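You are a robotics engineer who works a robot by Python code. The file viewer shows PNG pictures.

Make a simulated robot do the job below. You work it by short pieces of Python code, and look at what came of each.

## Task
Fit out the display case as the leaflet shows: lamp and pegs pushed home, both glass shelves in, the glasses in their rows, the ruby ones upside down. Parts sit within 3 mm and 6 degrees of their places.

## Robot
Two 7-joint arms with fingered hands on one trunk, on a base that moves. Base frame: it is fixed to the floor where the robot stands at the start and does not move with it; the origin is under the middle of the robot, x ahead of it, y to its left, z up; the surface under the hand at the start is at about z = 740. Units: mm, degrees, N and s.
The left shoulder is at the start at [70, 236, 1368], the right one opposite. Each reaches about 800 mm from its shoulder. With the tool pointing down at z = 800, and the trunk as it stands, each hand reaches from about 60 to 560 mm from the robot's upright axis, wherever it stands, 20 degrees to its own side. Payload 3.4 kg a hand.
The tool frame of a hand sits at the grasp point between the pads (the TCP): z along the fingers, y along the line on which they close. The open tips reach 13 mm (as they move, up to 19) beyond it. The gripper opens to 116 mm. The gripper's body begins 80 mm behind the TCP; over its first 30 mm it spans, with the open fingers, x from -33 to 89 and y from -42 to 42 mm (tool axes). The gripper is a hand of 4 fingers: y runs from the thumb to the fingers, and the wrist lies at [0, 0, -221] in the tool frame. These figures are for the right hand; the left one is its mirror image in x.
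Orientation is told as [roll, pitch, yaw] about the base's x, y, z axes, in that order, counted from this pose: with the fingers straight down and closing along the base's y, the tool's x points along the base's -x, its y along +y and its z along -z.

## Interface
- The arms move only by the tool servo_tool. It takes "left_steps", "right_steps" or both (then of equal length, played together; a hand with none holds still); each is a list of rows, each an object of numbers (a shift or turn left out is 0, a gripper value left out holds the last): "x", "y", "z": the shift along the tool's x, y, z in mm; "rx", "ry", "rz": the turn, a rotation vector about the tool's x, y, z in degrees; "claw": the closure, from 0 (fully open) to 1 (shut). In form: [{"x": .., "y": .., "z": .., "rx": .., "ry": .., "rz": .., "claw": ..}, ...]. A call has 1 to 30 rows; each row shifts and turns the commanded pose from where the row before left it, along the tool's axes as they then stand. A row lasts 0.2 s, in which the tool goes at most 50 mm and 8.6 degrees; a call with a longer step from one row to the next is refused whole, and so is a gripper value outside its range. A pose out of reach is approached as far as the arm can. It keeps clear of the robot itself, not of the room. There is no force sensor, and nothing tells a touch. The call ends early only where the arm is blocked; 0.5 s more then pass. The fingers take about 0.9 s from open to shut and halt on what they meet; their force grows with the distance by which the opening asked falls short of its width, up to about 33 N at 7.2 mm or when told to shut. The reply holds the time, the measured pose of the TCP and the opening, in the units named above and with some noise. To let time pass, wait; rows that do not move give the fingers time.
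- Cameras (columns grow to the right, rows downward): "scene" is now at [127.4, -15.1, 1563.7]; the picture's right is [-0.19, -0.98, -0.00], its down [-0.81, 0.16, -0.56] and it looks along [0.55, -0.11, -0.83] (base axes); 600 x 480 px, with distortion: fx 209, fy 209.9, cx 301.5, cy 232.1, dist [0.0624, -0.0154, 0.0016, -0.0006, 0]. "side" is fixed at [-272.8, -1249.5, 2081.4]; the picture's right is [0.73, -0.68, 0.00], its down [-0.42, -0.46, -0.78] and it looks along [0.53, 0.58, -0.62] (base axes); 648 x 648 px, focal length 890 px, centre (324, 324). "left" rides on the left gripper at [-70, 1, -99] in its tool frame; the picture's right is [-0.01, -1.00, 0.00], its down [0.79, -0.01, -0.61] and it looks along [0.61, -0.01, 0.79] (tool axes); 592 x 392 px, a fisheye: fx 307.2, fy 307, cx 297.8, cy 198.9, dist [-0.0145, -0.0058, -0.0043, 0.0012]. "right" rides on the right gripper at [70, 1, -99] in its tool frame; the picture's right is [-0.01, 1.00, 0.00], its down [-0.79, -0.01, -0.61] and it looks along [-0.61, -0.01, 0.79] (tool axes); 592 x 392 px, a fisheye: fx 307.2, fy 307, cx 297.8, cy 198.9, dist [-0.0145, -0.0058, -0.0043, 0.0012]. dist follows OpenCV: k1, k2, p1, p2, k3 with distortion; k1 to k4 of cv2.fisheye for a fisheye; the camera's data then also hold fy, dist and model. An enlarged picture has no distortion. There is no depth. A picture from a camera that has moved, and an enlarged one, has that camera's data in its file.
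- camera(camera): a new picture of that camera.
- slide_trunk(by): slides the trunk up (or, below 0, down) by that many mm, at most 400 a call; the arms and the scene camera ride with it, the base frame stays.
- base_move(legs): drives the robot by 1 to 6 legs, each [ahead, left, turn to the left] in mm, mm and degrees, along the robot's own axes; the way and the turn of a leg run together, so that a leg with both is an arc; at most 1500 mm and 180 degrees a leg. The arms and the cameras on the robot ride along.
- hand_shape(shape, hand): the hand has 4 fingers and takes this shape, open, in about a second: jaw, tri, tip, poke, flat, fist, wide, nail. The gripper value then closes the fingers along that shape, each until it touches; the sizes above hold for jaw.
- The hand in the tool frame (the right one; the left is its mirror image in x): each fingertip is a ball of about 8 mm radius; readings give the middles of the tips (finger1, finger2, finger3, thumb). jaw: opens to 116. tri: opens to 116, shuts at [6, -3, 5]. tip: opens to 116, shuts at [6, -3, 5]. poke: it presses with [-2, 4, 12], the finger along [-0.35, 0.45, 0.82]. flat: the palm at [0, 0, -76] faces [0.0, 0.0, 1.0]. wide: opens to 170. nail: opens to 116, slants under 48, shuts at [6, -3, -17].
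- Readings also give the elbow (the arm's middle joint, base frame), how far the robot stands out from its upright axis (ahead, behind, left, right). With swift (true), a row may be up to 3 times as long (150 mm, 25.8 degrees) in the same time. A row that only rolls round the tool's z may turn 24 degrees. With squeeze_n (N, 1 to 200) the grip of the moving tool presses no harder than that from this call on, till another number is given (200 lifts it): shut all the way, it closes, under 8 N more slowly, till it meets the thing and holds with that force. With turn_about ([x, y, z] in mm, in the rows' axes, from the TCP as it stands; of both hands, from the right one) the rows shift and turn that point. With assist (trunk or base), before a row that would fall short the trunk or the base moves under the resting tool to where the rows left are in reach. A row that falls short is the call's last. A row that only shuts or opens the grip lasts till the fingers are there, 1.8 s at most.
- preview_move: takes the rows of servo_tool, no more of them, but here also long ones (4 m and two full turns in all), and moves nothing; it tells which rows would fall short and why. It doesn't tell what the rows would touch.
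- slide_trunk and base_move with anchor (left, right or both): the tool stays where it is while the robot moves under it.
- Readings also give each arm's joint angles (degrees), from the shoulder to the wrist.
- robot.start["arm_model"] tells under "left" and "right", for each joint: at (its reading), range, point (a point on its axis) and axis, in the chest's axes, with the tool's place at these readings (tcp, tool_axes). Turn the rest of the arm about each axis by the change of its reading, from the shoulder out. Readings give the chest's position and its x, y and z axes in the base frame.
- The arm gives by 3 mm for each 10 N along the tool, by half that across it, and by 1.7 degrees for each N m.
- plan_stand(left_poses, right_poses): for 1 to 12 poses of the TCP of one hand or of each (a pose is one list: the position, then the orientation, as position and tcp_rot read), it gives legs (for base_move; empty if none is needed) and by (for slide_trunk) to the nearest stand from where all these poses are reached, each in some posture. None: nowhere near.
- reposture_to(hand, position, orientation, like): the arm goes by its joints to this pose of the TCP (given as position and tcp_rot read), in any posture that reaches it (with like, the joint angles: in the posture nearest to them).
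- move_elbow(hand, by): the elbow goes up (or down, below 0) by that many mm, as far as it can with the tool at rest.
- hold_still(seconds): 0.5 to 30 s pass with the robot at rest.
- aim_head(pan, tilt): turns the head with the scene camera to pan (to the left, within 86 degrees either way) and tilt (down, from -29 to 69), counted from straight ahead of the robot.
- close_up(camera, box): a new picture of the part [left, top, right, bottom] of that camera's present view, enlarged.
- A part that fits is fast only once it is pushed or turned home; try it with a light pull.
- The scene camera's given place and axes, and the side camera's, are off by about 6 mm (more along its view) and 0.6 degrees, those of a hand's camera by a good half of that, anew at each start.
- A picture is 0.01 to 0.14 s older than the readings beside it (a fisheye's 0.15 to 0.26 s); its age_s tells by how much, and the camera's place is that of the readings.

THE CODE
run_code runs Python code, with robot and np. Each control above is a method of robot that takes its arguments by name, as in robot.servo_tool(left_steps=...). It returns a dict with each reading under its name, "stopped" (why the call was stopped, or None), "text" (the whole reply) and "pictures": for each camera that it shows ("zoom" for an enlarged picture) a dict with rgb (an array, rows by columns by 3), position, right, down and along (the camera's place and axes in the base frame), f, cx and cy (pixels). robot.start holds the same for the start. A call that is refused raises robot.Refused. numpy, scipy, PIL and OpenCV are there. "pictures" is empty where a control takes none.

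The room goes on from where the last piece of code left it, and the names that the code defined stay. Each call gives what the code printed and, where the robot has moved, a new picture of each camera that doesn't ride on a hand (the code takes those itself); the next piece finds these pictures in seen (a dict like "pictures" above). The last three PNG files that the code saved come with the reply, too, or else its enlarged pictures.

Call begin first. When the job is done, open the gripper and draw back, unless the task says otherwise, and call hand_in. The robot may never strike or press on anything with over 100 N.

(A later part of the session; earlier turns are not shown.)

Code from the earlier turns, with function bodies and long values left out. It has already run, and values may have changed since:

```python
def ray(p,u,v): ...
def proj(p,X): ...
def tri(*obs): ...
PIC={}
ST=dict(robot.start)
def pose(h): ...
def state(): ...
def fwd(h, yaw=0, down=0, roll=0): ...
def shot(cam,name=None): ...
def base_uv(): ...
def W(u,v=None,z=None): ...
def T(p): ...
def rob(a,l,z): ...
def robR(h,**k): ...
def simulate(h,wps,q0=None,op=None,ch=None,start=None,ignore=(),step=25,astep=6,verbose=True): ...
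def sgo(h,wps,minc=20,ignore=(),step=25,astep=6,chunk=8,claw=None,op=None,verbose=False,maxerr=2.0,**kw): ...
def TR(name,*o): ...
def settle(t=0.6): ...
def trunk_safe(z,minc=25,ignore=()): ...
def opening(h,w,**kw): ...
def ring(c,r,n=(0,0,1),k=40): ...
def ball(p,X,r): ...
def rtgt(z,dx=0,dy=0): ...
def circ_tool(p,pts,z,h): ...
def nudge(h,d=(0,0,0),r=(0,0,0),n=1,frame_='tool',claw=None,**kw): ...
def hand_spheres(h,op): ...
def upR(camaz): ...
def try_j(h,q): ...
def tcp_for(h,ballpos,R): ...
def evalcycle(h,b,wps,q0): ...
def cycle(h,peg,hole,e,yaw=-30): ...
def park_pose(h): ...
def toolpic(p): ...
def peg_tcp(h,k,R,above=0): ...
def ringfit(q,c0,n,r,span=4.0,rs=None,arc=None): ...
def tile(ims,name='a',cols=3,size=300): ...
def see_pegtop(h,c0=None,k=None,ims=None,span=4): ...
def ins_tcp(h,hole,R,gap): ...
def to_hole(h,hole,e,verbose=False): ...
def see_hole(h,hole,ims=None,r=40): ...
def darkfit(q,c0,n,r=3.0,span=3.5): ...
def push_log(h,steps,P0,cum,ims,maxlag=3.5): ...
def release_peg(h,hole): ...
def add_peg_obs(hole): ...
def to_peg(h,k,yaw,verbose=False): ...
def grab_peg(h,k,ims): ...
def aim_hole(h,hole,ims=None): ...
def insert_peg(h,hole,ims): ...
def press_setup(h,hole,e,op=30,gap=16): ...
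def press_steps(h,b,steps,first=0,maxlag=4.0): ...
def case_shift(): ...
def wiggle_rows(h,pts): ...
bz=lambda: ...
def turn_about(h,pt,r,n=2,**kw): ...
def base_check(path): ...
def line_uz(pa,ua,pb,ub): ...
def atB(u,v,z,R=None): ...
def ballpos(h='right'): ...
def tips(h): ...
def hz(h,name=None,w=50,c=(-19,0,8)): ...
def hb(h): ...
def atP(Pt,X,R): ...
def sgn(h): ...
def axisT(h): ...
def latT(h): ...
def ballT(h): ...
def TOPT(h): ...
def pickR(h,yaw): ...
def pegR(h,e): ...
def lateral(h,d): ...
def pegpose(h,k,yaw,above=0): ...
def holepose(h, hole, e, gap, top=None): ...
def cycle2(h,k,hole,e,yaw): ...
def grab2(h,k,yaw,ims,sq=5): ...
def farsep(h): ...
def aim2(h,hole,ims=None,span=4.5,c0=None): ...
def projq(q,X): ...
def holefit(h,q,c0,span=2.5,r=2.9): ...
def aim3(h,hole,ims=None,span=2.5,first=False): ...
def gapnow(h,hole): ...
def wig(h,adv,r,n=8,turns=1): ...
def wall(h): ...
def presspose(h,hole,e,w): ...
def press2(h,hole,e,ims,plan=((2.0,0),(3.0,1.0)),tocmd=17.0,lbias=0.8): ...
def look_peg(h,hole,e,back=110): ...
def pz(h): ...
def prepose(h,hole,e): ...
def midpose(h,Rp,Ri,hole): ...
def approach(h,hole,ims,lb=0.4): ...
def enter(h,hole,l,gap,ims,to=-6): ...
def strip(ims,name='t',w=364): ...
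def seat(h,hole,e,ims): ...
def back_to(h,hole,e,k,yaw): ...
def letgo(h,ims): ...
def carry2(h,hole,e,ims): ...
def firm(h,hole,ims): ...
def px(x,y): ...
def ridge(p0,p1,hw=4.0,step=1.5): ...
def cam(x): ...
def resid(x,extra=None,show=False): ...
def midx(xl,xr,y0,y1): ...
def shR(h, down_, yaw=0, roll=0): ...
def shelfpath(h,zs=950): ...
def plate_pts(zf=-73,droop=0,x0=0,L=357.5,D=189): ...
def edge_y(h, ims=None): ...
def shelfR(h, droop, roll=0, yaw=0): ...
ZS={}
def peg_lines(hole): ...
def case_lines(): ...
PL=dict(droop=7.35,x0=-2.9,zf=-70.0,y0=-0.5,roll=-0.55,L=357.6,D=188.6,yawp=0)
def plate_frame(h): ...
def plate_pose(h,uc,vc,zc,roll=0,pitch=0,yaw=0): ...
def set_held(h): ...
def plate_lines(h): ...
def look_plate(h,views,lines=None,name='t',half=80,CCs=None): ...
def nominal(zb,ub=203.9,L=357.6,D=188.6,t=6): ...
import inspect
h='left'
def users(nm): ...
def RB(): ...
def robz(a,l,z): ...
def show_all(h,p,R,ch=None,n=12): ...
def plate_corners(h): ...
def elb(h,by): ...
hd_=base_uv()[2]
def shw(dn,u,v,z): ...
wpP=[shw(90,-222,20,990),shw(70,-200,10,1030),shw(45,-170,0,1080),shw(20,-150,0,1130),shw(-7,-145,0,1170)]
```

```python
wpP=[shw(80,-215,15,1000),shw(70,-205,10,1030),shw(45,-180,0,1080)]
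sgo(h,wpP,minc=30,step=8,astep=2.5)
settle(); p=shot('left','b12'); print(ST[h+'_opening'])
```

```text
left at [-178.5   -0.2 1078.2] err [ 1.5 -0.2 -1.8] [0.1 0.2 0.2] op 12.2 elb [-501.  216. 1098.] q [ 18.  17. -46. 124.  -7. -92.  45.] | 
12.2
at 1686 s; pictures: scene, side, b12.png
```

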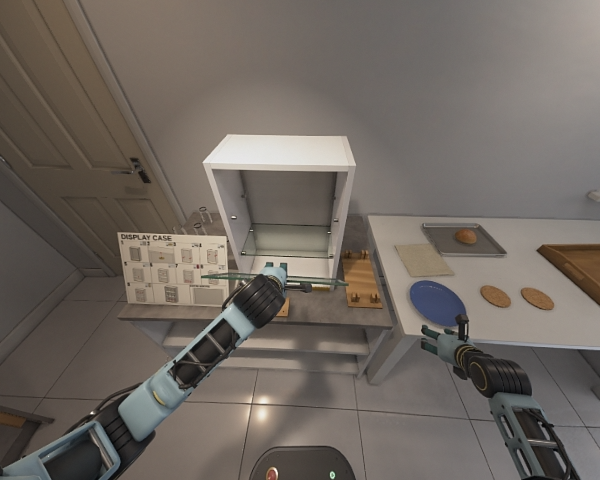

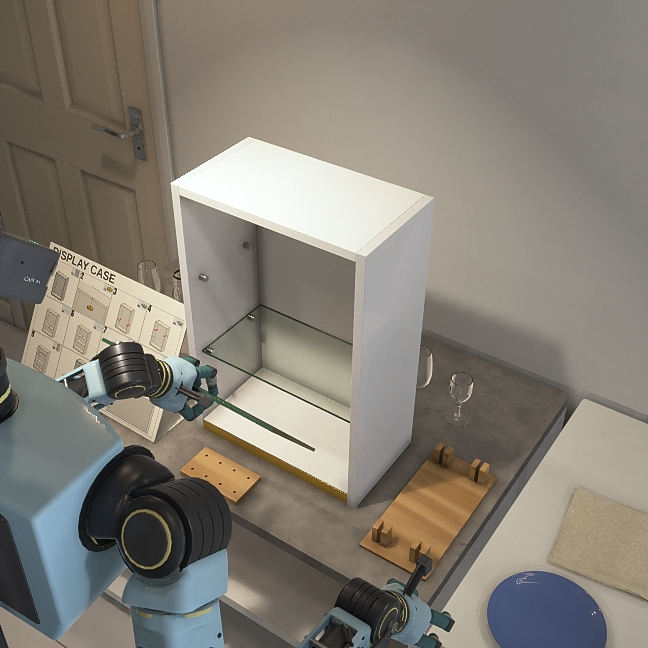

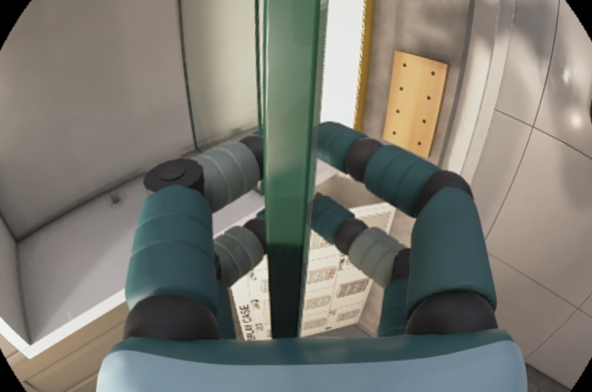

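```python
wpP=[shw(20,-160,0,1120),shw(-7,-150,0,1150)]
sgo(h,wpP,minc=20,step=8,astep=2.5)
settle(1.0); p=shot('left','b13'); print(ST[h+'_opening'], tips(h))
PL.update(droop=7.35,x0=0.5,zf=-69.5,y0=-0.5,roll=0,yawp=0); set_held(h)
look_plate(h,[('side','nl'),('side','fl'),('side','fr'),('side','nr'),('scene','nl'),('scene','fl'),('scene','fr'),('scene','nr')])
```

```text
left at [-151.6   -0.6 1149.4] err [-1.6 -0.6 -0.6] [-0.   0.3  0.1] op 12.5 elb [-539.  255. 1099.] q [ 11.  26. -57. 118. -68. -58.  82.] | caseR/HELD 36, caseL/HELD 36
12.5 [[-18.9   6.2   1.6]
 [ 19.1   6.6   2.1]
 [ 19.   -8.2   2.1]
 [-19.2  -8.8   2.9]]
{'nl': [-220.7, 179.9, 1152.2], 'fl': [-32.1, 180.0, 1150.1], 'nr': [-220.4, -177.7, 1152.2], 'fr': [-31.8, -177.6, 1150.1]}
at 1694 s; pictures: scene, side, b13.png, t.png
```

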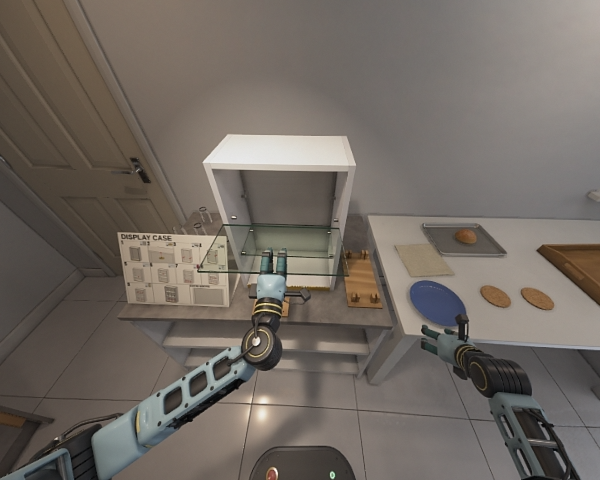

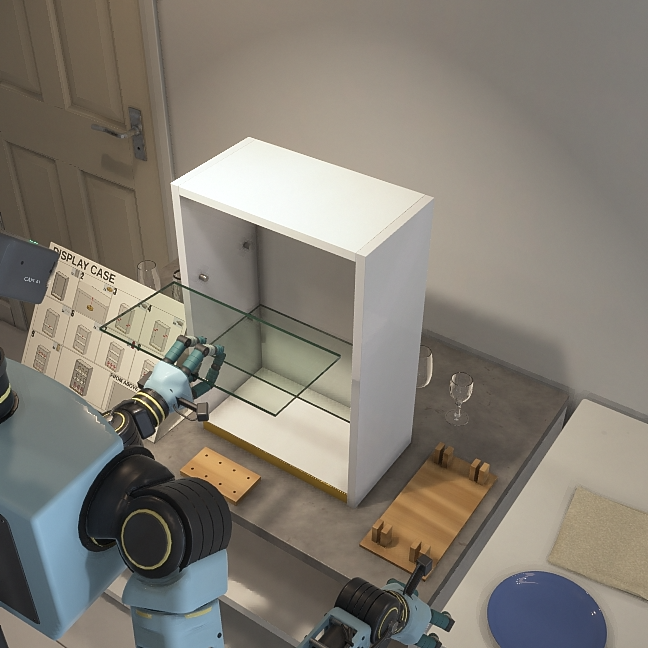

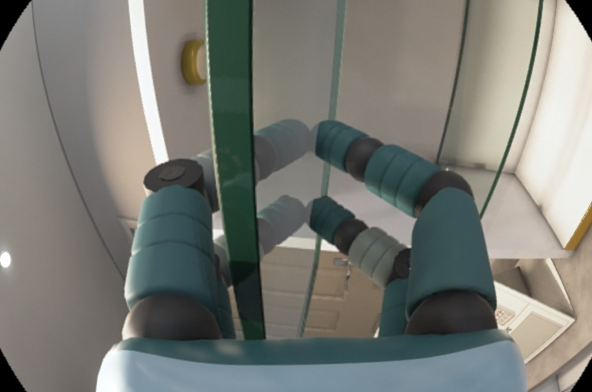

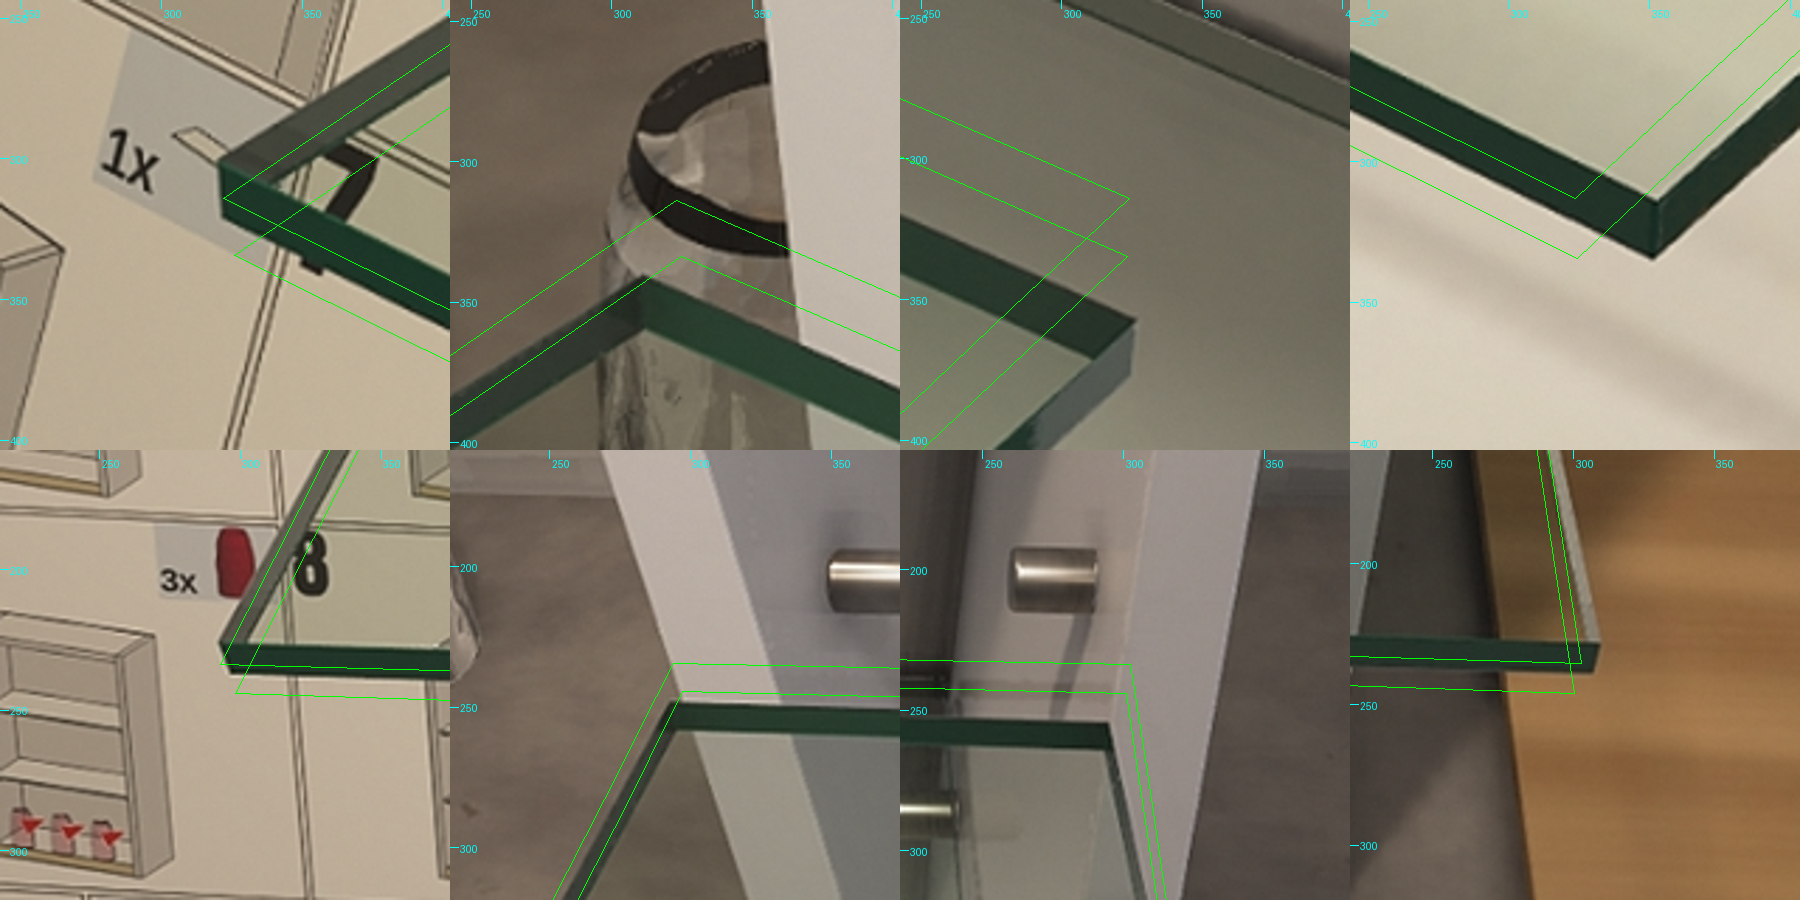

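```python
from scipy.optimize import least_squares
def tile2px(cam_,k,x,y,CC,half=80):
    z=ZS[cam_,k]; X,Y=proj(z,CC[k]); s=225/half
    return z,(x/s-0.5+int(X)-half),(y/s-0.5+int(Y)-half)
def fit_plate(h,meas,CC,half=80,free=('droop','x0','zf','y0','roll','yawp')):
    obs={key:tile2px(*key[:2],*xy,CC,half) for key,xy in meas.items()}
    P_,R_=pose(h)
    def corner(k,top):
        c,Rp=plate_frame(h); sx=1 if k[1]=='l' else -1; sz=1 if k[0]=='f' else -1
        return P_+R_@(c+Rp@np.array([sx*PL['L']/2,3 if top else -3,sz*PL['D']/2]))
    def res(x):
        PL.update(dict(zip(free,x))); out=[]
        for (cam_,k,top),(z,u,v) in obs.items():
            o,w=ray(z,u,v); out+=list(np.cross(corner(k,top)-o,w))
        return np.array(out)
    s=least_squares(res,[PL[k] for k in free]); r=res(s.x).reshape(-1,3)
    print({k:round(float(PL[k]),2) for k in PL}, 'res',np.linalg.norm(r,axis=1).round(1))
    for k in CC:
        for top in(1,0):
            if ('side',k,top) in obs and ('scene',k,top) in obs:
                X,e=tri(obs['side',k,top],obs['scene',k,top]); print(k,top,T(X),e,'model',T(corner(k,top)))
    set_held(h)
CC=plate_corners(h)
meas={('side','nl',1):(219,160),('side','nl',0):(222,216),('side','fl',1):(196,276),('side','fl',0):(194,330),('side','fr',1):(237,321),('side','fr',0):(231,375),('side','nr',1):(306,200),('side','nr',0):(305,261),
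('scene','nl',1):(219,193),('scene','nl',0):(231,224),('scene','fl',1):(220,252),('scene','fl',0):(228,279),('scene','fr',1):(210,273),('scene','fr',0):(206,301),('scene','nr',1):(251,193),('scene','nr',0):(244,224)}
fit_plate(h,meas,CC)
```

```text
{'droop': 11.58, 'x0': -1.23, 'zf': -69.29, 'y0': -2.89, 'roll': 1.56, 'L': 357.6, 'D': 188.6, 'yawp': 1.09} res [0.5 0.1 0.6 0.5 0.6 0.5 0.1 0.3 0.1 0.3 0.3 0.8 0.1 0.2 0.1 0.1]
nl 1 [-222.5  177.  1161.8] [0.1, 0.1] model [-223.6  176.1 1163.3]
nl 0 [-223.3  177.  1156.5] [0.2, 0.2] model [-224.1  176.3 1157.3]
fl 1 [ -36.   180.8 1147.3] [0.5, 0.5] model [ -35.7  180.9 1147.3]
fl 0 [ -37.7  180.  1142.9] [0.6, 0.6] model [ -36.3  181.1 1141.4]
nr 1 [-215.3 -181.2 1152.9] [0.1, 0.1] model [-215.4 -181.2 1153. ]
nr 0 [-215.6 -181.1 1146.9] [0.1, 0.1] model [-215.9 -181.1 1147. ]
fr 1 [ -28.3 -176.4 1137.4] [0.1, 0.1] model [ -27.5 -176.4 1137.1]
fr 0 [ -28.9 -176.3 1132. ] [0.1, 0.1] model [ -28.  -176.3 1131.1]
at 1694 s; pictures: none, as the robot has not moved
```

```python
sgo(h,[plate_pose(h,-125,0,1160)],minc=15,step=6,astep=1.5)
settle(1.0); a=shot('left','b14'); settle(3.0); b=shot('left','b15'); print(ST[h+'_opening'], tips(h))
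def edgex(p,y):
    rgb=p['rgb'].astype(float); g=rgb[:,:,1]-0.5*(rgb[:,:,0]+rgb[:,:,2]); row=g[y-3:y+4,150:330].mean(0); i=np.where(row>0.6*row.max())[0]; return 150+i.min(),150+i.max()
for nm in('b13','b14','b15'): print(nm,edgex(PIC[nm],30),edgex(PIC[nm],90))
look_plate(h,[('side','nl'),('side','fl'),('side','fr'),('side','nr'),('scene','nl'),('scene','fl'),('scene','fr'),('scene','nr')])
```

```text
left at [-149.6    1.8 1161.3] err [ 0.9  0.4 -0.7] [ 0.1 -0.  -0.1] op 12.6 elb [-536.  257. 1101.] q [ 12.  28. -57. 116. -74. -57.  89.] | caseL/HELD 30, caseR/HELD 31
12.7 [[-18.9   6.2   1.6]
 [ 19.1   6.6   2.1]
 [ 19.   -8.2   2.1]
 [-17.2  -8.9   1.9]]
b13 (np.int64(205), np.int64(249)) (np.int64(208), np.int64(249))
b14 (np.int64(204), np.int64(246)) (np.int64(207), np.int64(247))
b15 (np.int64(209), np.int64(249)) (np.int64(209), np.int64(250))
{'nl': [-219.6, 178.4, 1160.2], 'fl': [-31.0, 177.9, 1160.3], 'nr': [-220.5, -179.2, 1159.4], 'fr': [-31.9, -179.7, 1159.5]}
at 1699 s; pictures: scene, side, b14.png, b15.png, t.png
```

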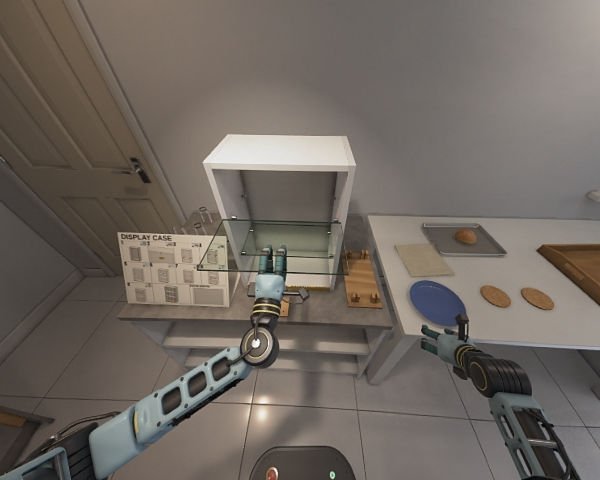

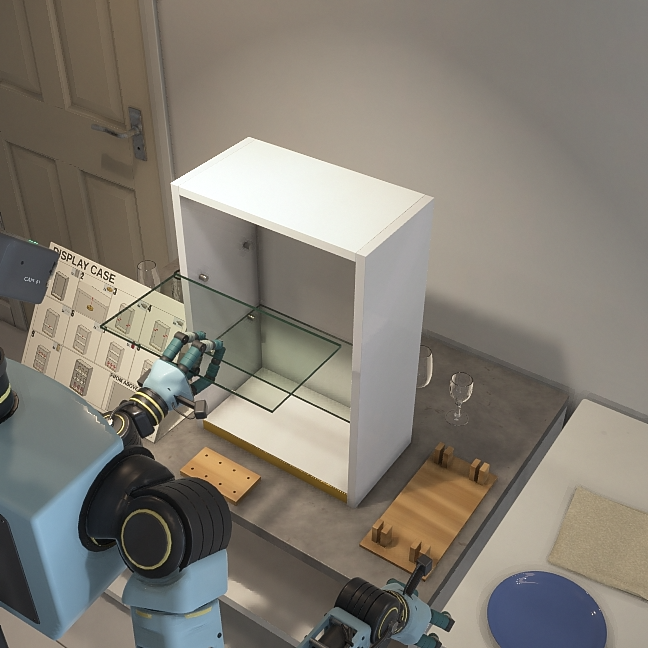

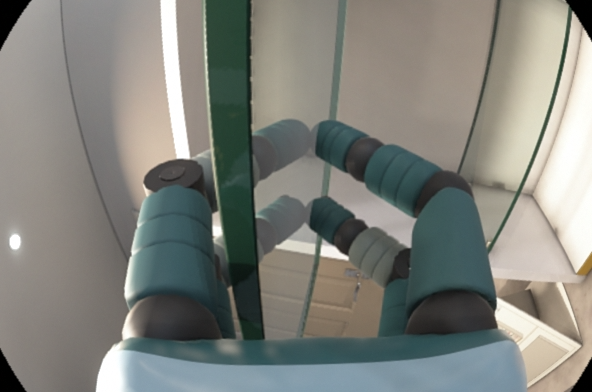

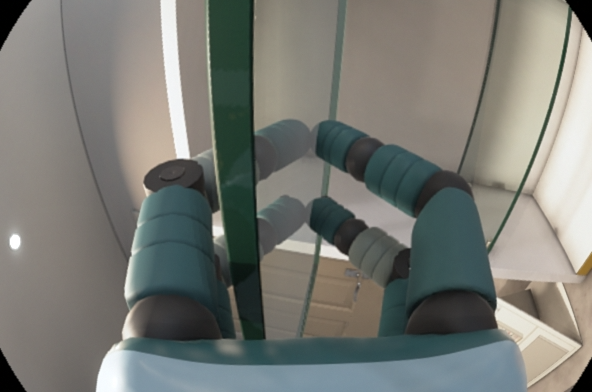

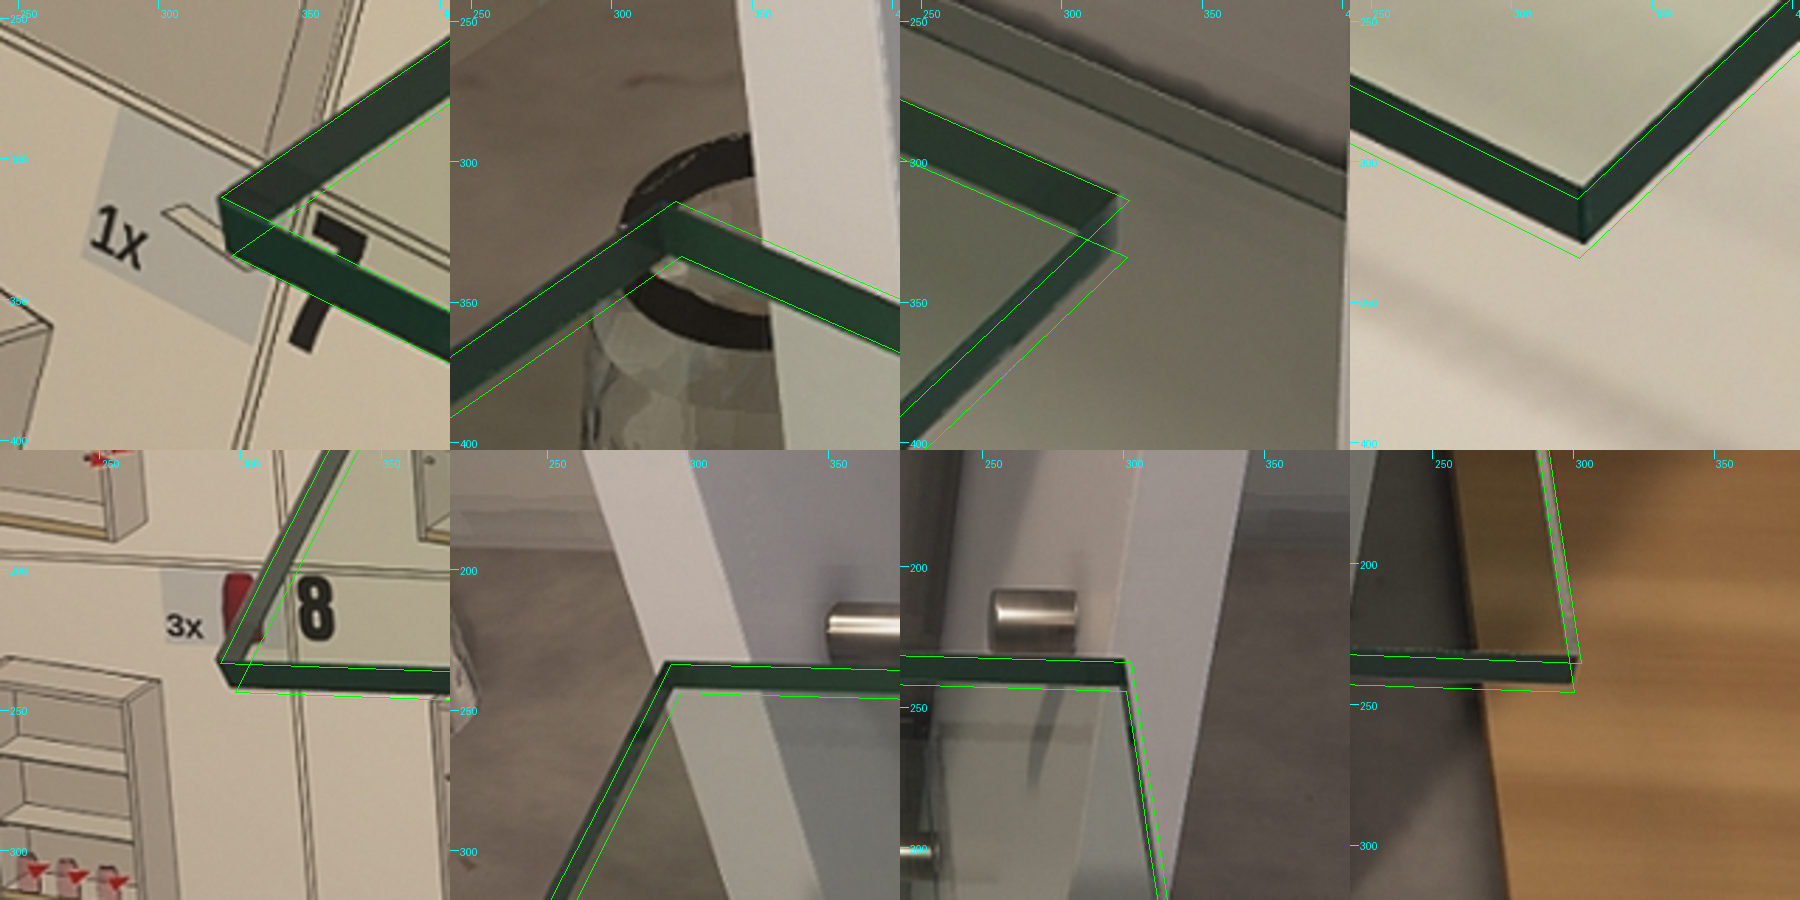

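```python
ZU=1123.3
PL['zf']+=0.7; set_held(h)
for rl in (12,-12):
    print('roll',rl)
    wp=[plate_pose(h,-110,0,ZU+56,roll=rl),plate_pose(h,0,0,ZU+56,roll=rl),plate_pose(h,103,0,ZU+56,roll=rl)]+[plate_pose(h,103,0,ZU+12+178.8*np.sin(np.radians(abs(r_o))),roll=r_o) for r_o in np.sign(rl)*np.array([8,4,2,0])]
    simulate(h,wp)
```

```text
roll 12
  sim [-136.2    0.9 1181.6] ikerr 0.0 dq 8 [ 16.  29. -56. 117. -67. -54.  74.] elb [-522.  266. 1109.] | caseR/HELD 18, caseL/HELD 18, pegRfu/HELD 47
  sim [ -26.2    0.9 1181.6] ikerr 0.0 dq 5 [ 30.  20. -53.  94. -63. -44.  80.] elb [-458.  230. 1124.] | caseL/HELD 6, caseR/HELD 6, pegRfu/HELD 16, pegRbu/HELD 70
  sim [  76.8    0.9 1181.6] ikerr 0.0 dq 8 [ 45.   8. -53.  63. -72. -35.  97.] elb [-395.  179. 1164.] | caseR/HELD 6, caseL/HELD 6, caseB/HELD 8, pegRbu/HELD 16
  sim [  76.8    1.1 1162.4] ikerr 0.0 dq 10 [ 45.   7. -54.  59. -77. -36. 107.] elb [-396.  171. 1163.] | caseR/HELD 4, caseL/HELD 4, caseB/HELD 8, pegRbu/HELD 9
  sim [  76.8    1.2 1149.9] ikerr 0.0 dq 8 [ 45.   6. -54.  55. -81. -37. 115.] elb [-396.  165. 1163.] | caseR/HELD 2, caseL/HELD 2, caseB/HELD 8, pegRbu/HELD 9
  sim [  76.8    1.3 1143.6] ikerr 0.0 dq 4 [ 45.   5. -55.  53. -82. -38. 118.] elb [-395.  161. 1163.] | caseR/HELD 2, caseL/HELD 2, caseB/HELD 8, pegRbu/HELD 9
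  sim [  76.8    1.4 1137.3] ikerr 0.0 dq 4 [ 45.   4. -55.  51. -83. -39. 122.] elb [-395.  158. 1163.] | caseR/HELD 2, caseL/HELD 2, caseB/HELD 8, pegLbu/HELD 9
roll -12
  sim [-136.2    1.8 1181. ] ikerr 0.0 dq 2 [ 13.  23. -54. 115. -71. -57.  96.] elb [-529.  242. 1096.] | caseR/HELD 18, caseL/HELD 18, pegLfu/HELD 47, pegRfu/HELD 75
  sim [ -26.2    1.8 1181. ] ikerr 0.0 dq 5 [ 27.  15. -50.  92. -67. -47. 102.] elb [-462.  208. 1115.] | caseL/HELD 6, caseR/HELD 6, pegLfu/HELD 16, pegLbu/HELD 70
  sim [  76.8    1.8 1181. ] ikerr 0.0 dq 8 [ 44.   4. -50.  60. -74. -39. 119.] elb [-396.  161. 1162.] | caseR/HELD 6, caseL/HELD 6, caseB/HELD 8, pegLbu/HELD 16
  sim [  76.8    1.7 1162. ] ikerr 0.0 dq 4 [ 45.   4. -52.  57. -78. -39. 121.] elb [-396.  160. 1162.] | caseL/HELD 4, caseR/HELD 4, caseB/HELD 8, pegLbu/HELD 9
  sim [  76.8    1.5 1149.7] ikerr 0.0 dq 2 [ 45.   4. -54.  54. -80. -39. 122.] elb [-395.  160. 1163.] | caseR/HELD 2, caseL/HELD 2, caseB/HELD 8, pegLbu/HELD 9
  sim [  76.8    1.5 1143.5] ikerr 0.0 dq 1 [ 45.   4. -55.  53. -81. -39. 122.] elb [-395.  159. 1163.] | caseR/HELD 2, caseL/HELD 2, caseB/HELD 8, pegLbu/HELD 9
  sim [  76.8    1.4 1137.3] ikerr 0.0 dq 1 [ 45.   4. -56.  51. -83. -39. 122.] elb [-394.  158. 1164.] | caseR/HELD 2, caseL/HELD 2, caseB/HELD 8, pegLbu/HELD 9
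at 1699 s; pictures: none, as the robot has not moved
```

```python
VW=[('side','nl'),('side','fl'),('side','fr'),('side','nr'),('scene','nl'),('scene','fl'),('scene','fr'),('scene','nr')]
sgo(h,[plate_pose(h,-118,0,ZU+56,roll=-12),plate_pose(h,-100,0,ZU+56,roll=-12)],minc=4,step=6,astep=1.5)
settle(0.6); a=shot('left','b16'); print(edgex(a,30),edgex(a,90))
look_plate(h,VW)
```

```text
left at [-124.6    3.5 1181. ] err [1.6 1.7 0. ] [-0.3 -0.4 -0.1] op 12.7 elb [-526.  241. 1097.] q [ 14.  23. -54. 114. -71. -56.  98.] | caseL/HELD 7, caseR/HELD 10, pegLfu/HELD 36
(np.int64(209), np.int64(250)) (np.int64(211), np.int64(250))
{'nl': [-192.2, 176.6, 1140.8], 'fl': [-3.6, 176.2, 1142.1], 'nr': [-193.4, -172.8, 1216.9], 'fr': [-4.8, -173.2, 1218.2]}
at 1703 s; pictures: scene, side, b16.png, t.png
```

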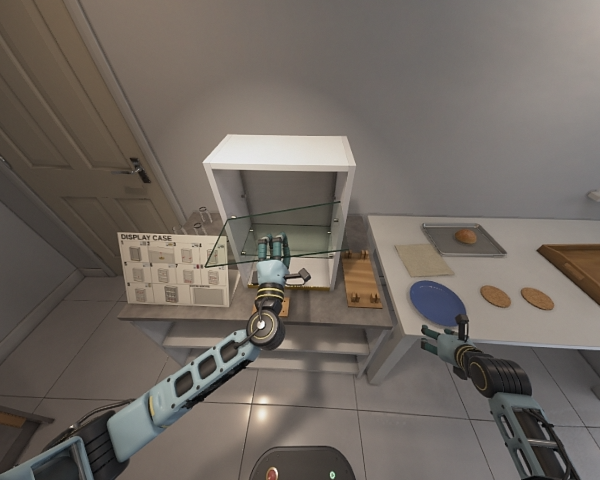

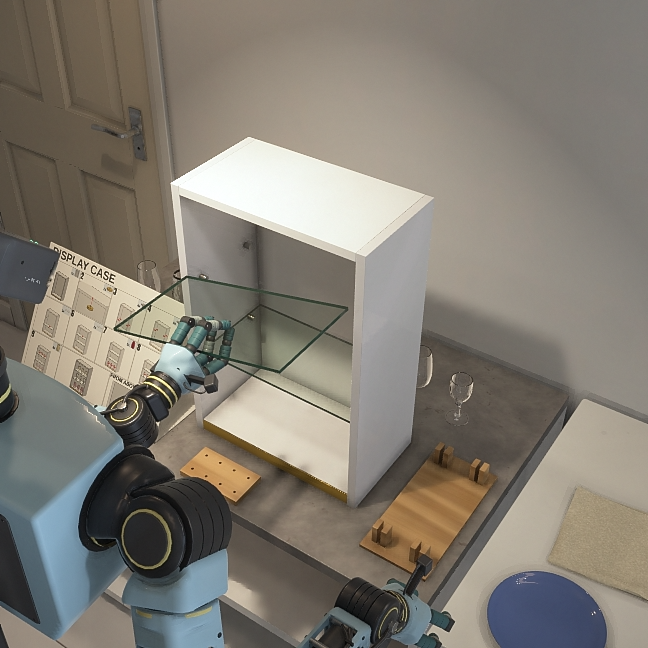

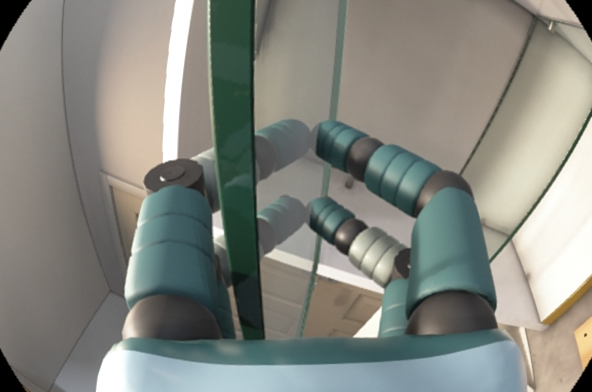

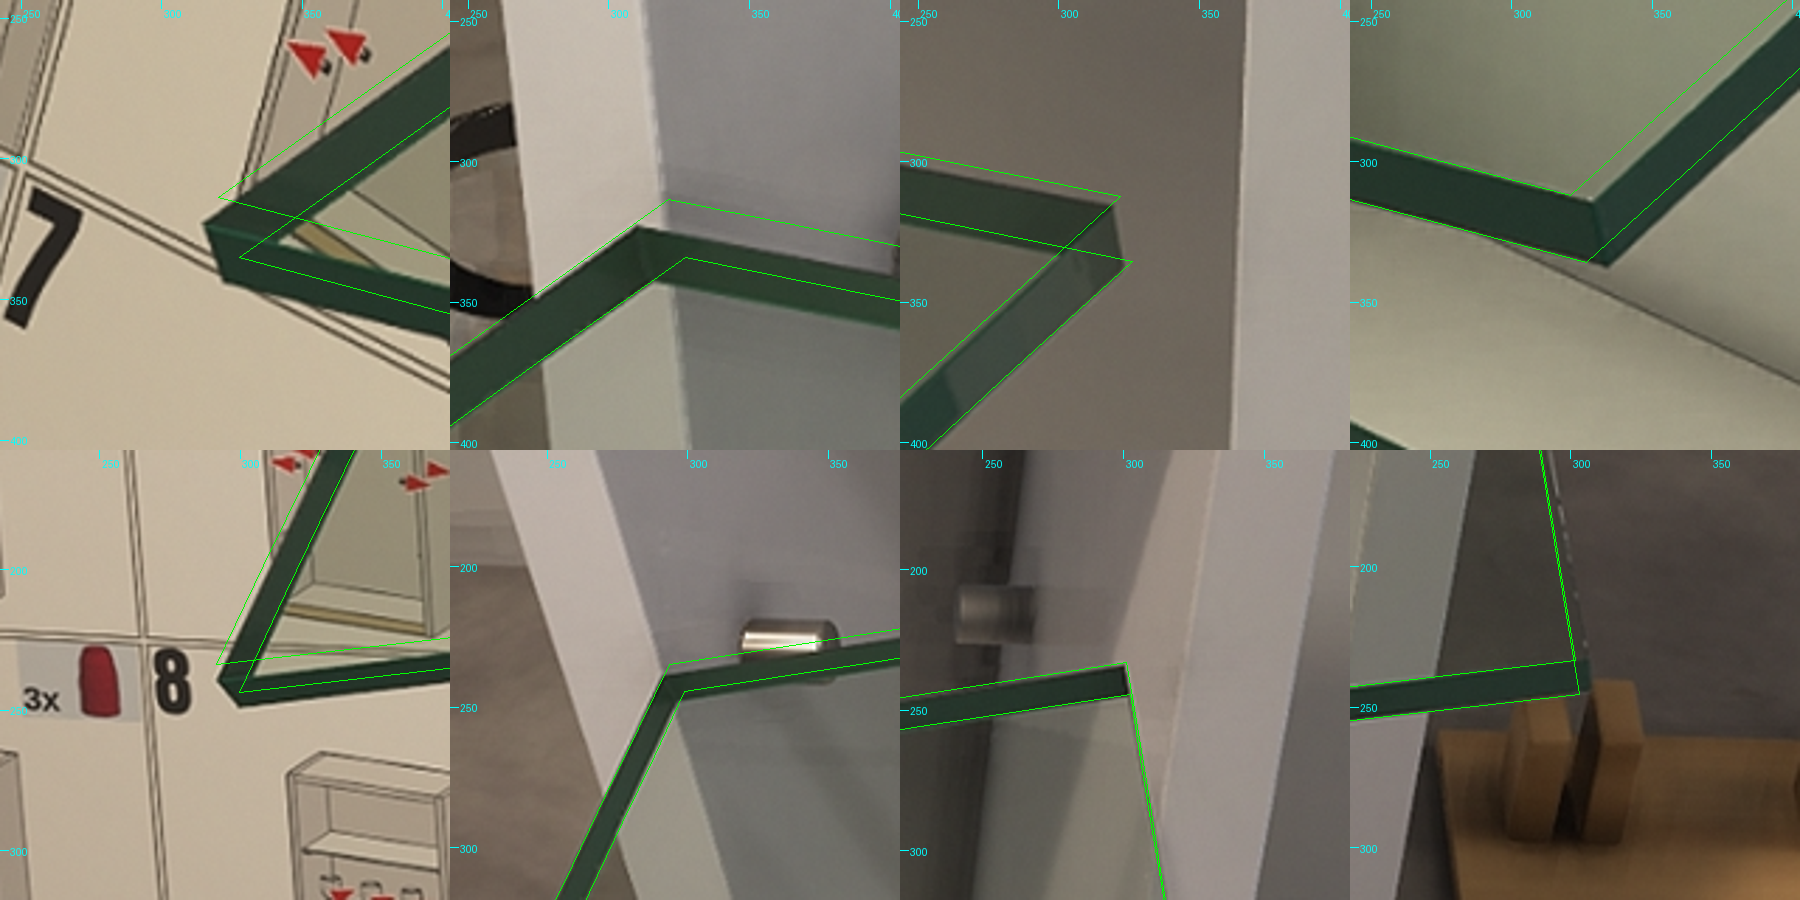

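```python
CC=plate_corners(h)
meas={('side','nl',1):(203,224),('side','nl',0):(224,282),('side','fl',1):(187,227),('side','fl',0):(205,283),('side','fr',1):(213,207),('side','fr',0):(224,268),('side','nr',1):(242,201),('side','nr',0):(257,267),
('scene','nl',1):(217,229),('scene','nl',0):(239,257),('scene','fl',1):(215,226),('scene','fl',0):(233,253),('scene','fr',1):(225,214),('scene','fr',0):(229,245),('scene','nr',1):(238,209),('scene','nr',0):(241,242)}
PLprev=dict(PL)
fit_plate(h,meas,CC)
print(PLprev)
```

```text
{'droop': 11.73, 'x0': -2.04, 'zf': -70.25, 'y0': -3.08, 'roll': 1.57, 'L': 357.6, 'D': 188.6, 'yawp': 1.62} res [0.3 0.2 0.8 0.6 0.7 0.6 0.3 0.2 0.4 0.4 0.6 0.8 0.2 0.4 0.1 0.1]
nl 1 [-194.6  176.5 1143.1] [0.3, 0.3] model [-195.5  175.7 1144.1]
nl 0 [-194.6  175.3 1137.3] [0.2, 0.2] model [-195.5  174.5 1138.2]
fl 1 [  -9.5  175.2 1146.7] [0.5, 0.5] model [  -6.9  177.  1144.5]
fl 0 [  -9.9  173.4 1141.3] [0.4, 0.4] model [  -6.9  175.7 1138.7]
nr 1 [-192.9 -173.7 1219.6] [0.0, 0.0] model [-193.3 -173.7 1220.1]
nr 0 [-192.9 -174.9 1213.9] [0.0, 0.0] model [-193.3 -175.  1214.2]
fr 1 [  -5.5 -172.3 1220.9] [0.4, 0.4] model [  -4.7 -172.4 1220.5]
fr 0 [  -5.6 -173.6 1215.3] [0.3, 0.3] model [  -4.7 -173.7 1214.7]
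{'droop': np.float64(11.580851325429062), 'x0': np.float64(-1.230564753209604), 'zf': np.float64(-68.5854903718268), 'y0': np.float64(-2.894966079409014), 'roll': np.float64(1.562601614133764), 'L': 357.6, 'D': 188.6, 'yawp': np.float64(1.0870420041627575)}
at 1703 s; pictures: none, as the robot has not moved
```

```python
for k in ('droop','x0','zf','y0','roll','yawp'): PL[k]=float(0.5*(PL[k]+PLprev[k]))
PL['zf']=-69.8
set_held(h)
sgo(h,[plate_pose(h,-80,0,ZU+57,roll=-12),plate_pose(h,10,0,ZU+57,roll=-12)],minc=3,step=6,astep=1.5)
settle(0.5); a=shot('left','b16'); print(edgex(a,30),edgex(a,90))
look_plate(h,VW)
```

```text
left at [ -16.2    1.5 1181.1] err [-1.2 -0.7 -0.9] [0.1 0.3 0.4] op 12.8 elb [-459.  207. 1117.] q [ 28.  15. -50.  91. -67. -47. 102.] | caseR/HELD 5, caseL/HELD 5, pegLfu/HELD 17
(np.int64(202), np.int64(246)) (np.int64(206), np.int64(246))
{'nl': [-87.1, 173.8, 1143.1], 'fl': [101.5, 175.2, 1142.1], 'nr': [-84.3, -176.1, 1216.6], 'fr': [104.3, -174.8, 1215.6]}
at 1709 s; pictures: scene, side, b16.png, t.png
```

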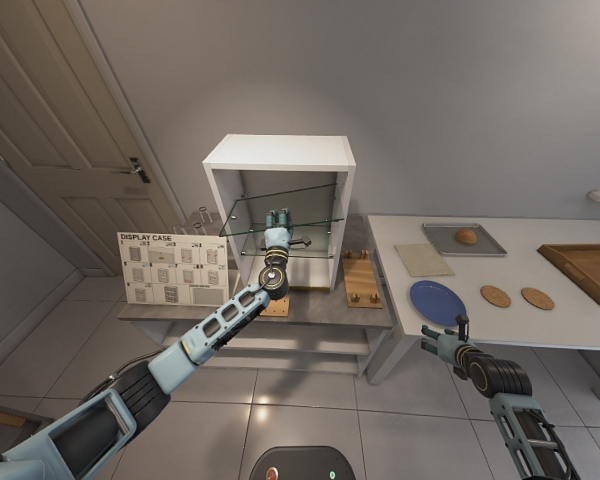

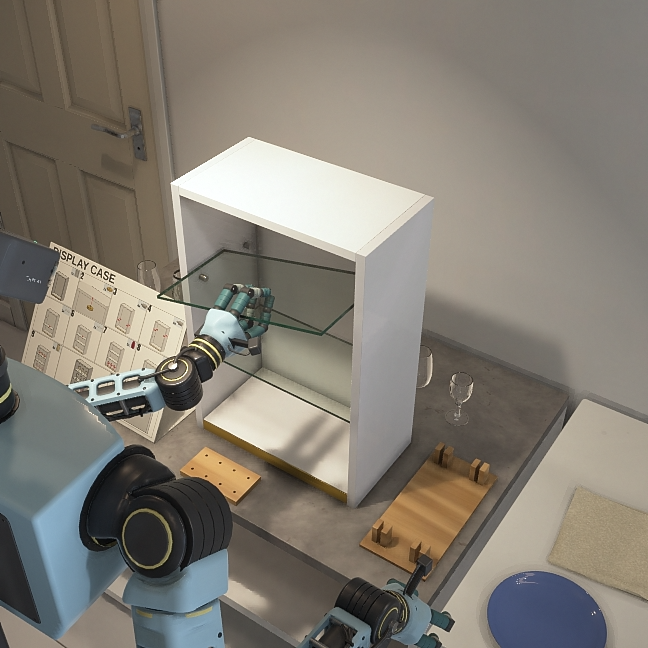

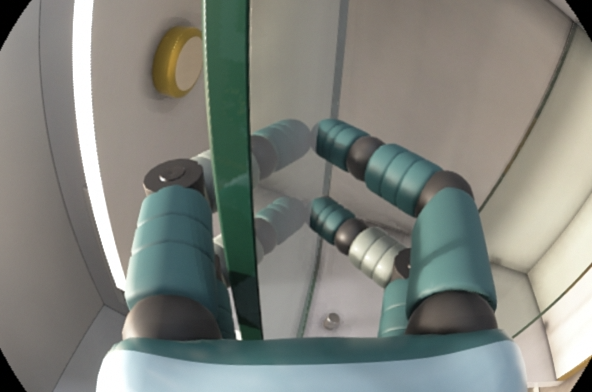

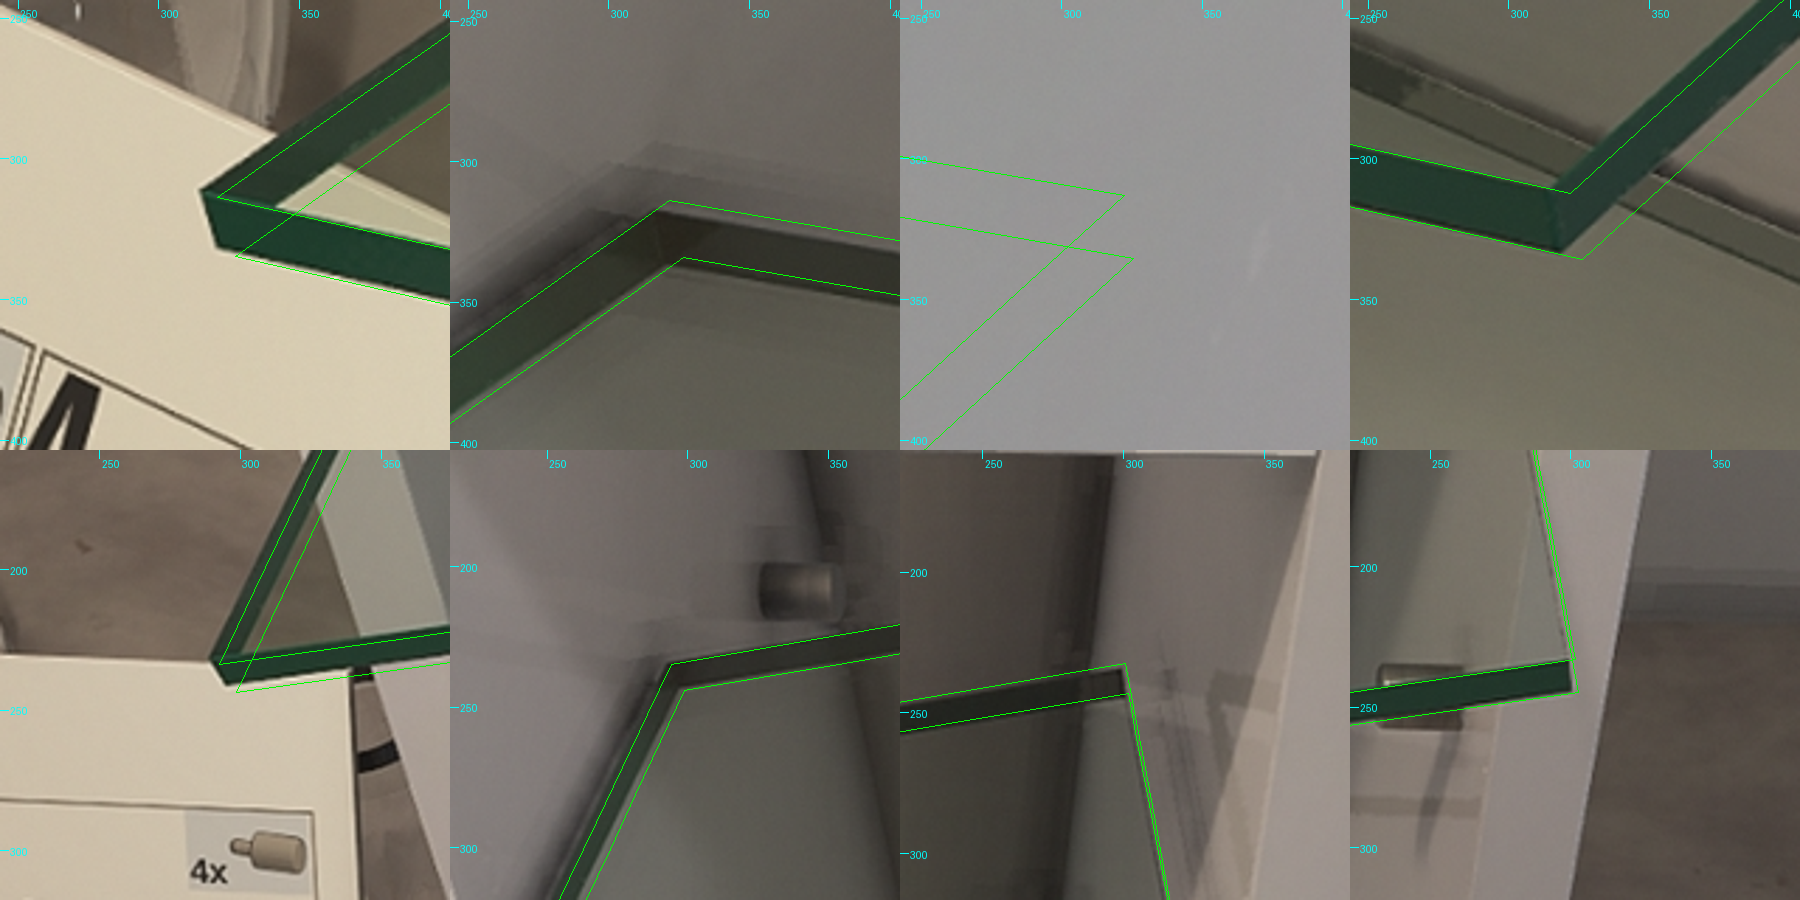

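```python
sgo(h,[plate_pose(h,102,-0.5,ZU+57,roll=-12)],minc=3,step=6,astep=1.5)
sgo(h,[plate_pose(h,102,-0.5,ZU+13+178.8*np.sin(np.radians(8)),roll=-8)],minc=2,step=4,astep=1)
settle(0.5); a=shot('left','b16'); print(edgex(a,30),edgex(a,90))
look_plate(h,VW)
```

```text
left at [  77.6    0.9 1182.9] err [ 0.6 -0.9  0.9] [ 0.2  0.2 -0.1] op 12.6 elb [-401.  170. 1158.] q [ 43.   6. -50.  63. -73. -39. 117.] | caseR/HELD 4, caseL/HELD 7, caseB/HELD 8
left at [  75.9    2.1 1164.7] err [-1.   0.5  1.7] [-0.4  0.  -0.3] op 12.6 elb [-401.  170. 1158.] q [ 43.   6. -52.  60. -77. -39. 120.] | caseR/HELD 3, caseL/HELD 3, caseB/HELD 9
(np.int64(204), np.int64(246)) (np.int64(207), np.int64(247))
{'nl': [7.4, 177.2, 1136.9], 'fl': [196.0, 176.3, 1136.8], 'nr': [5.9, -176.6, 1188.9], 'fr': [194.5, -177.5, 1188.9]}
at 1716 s; pictures: scene, side, b16.png, t.png
```

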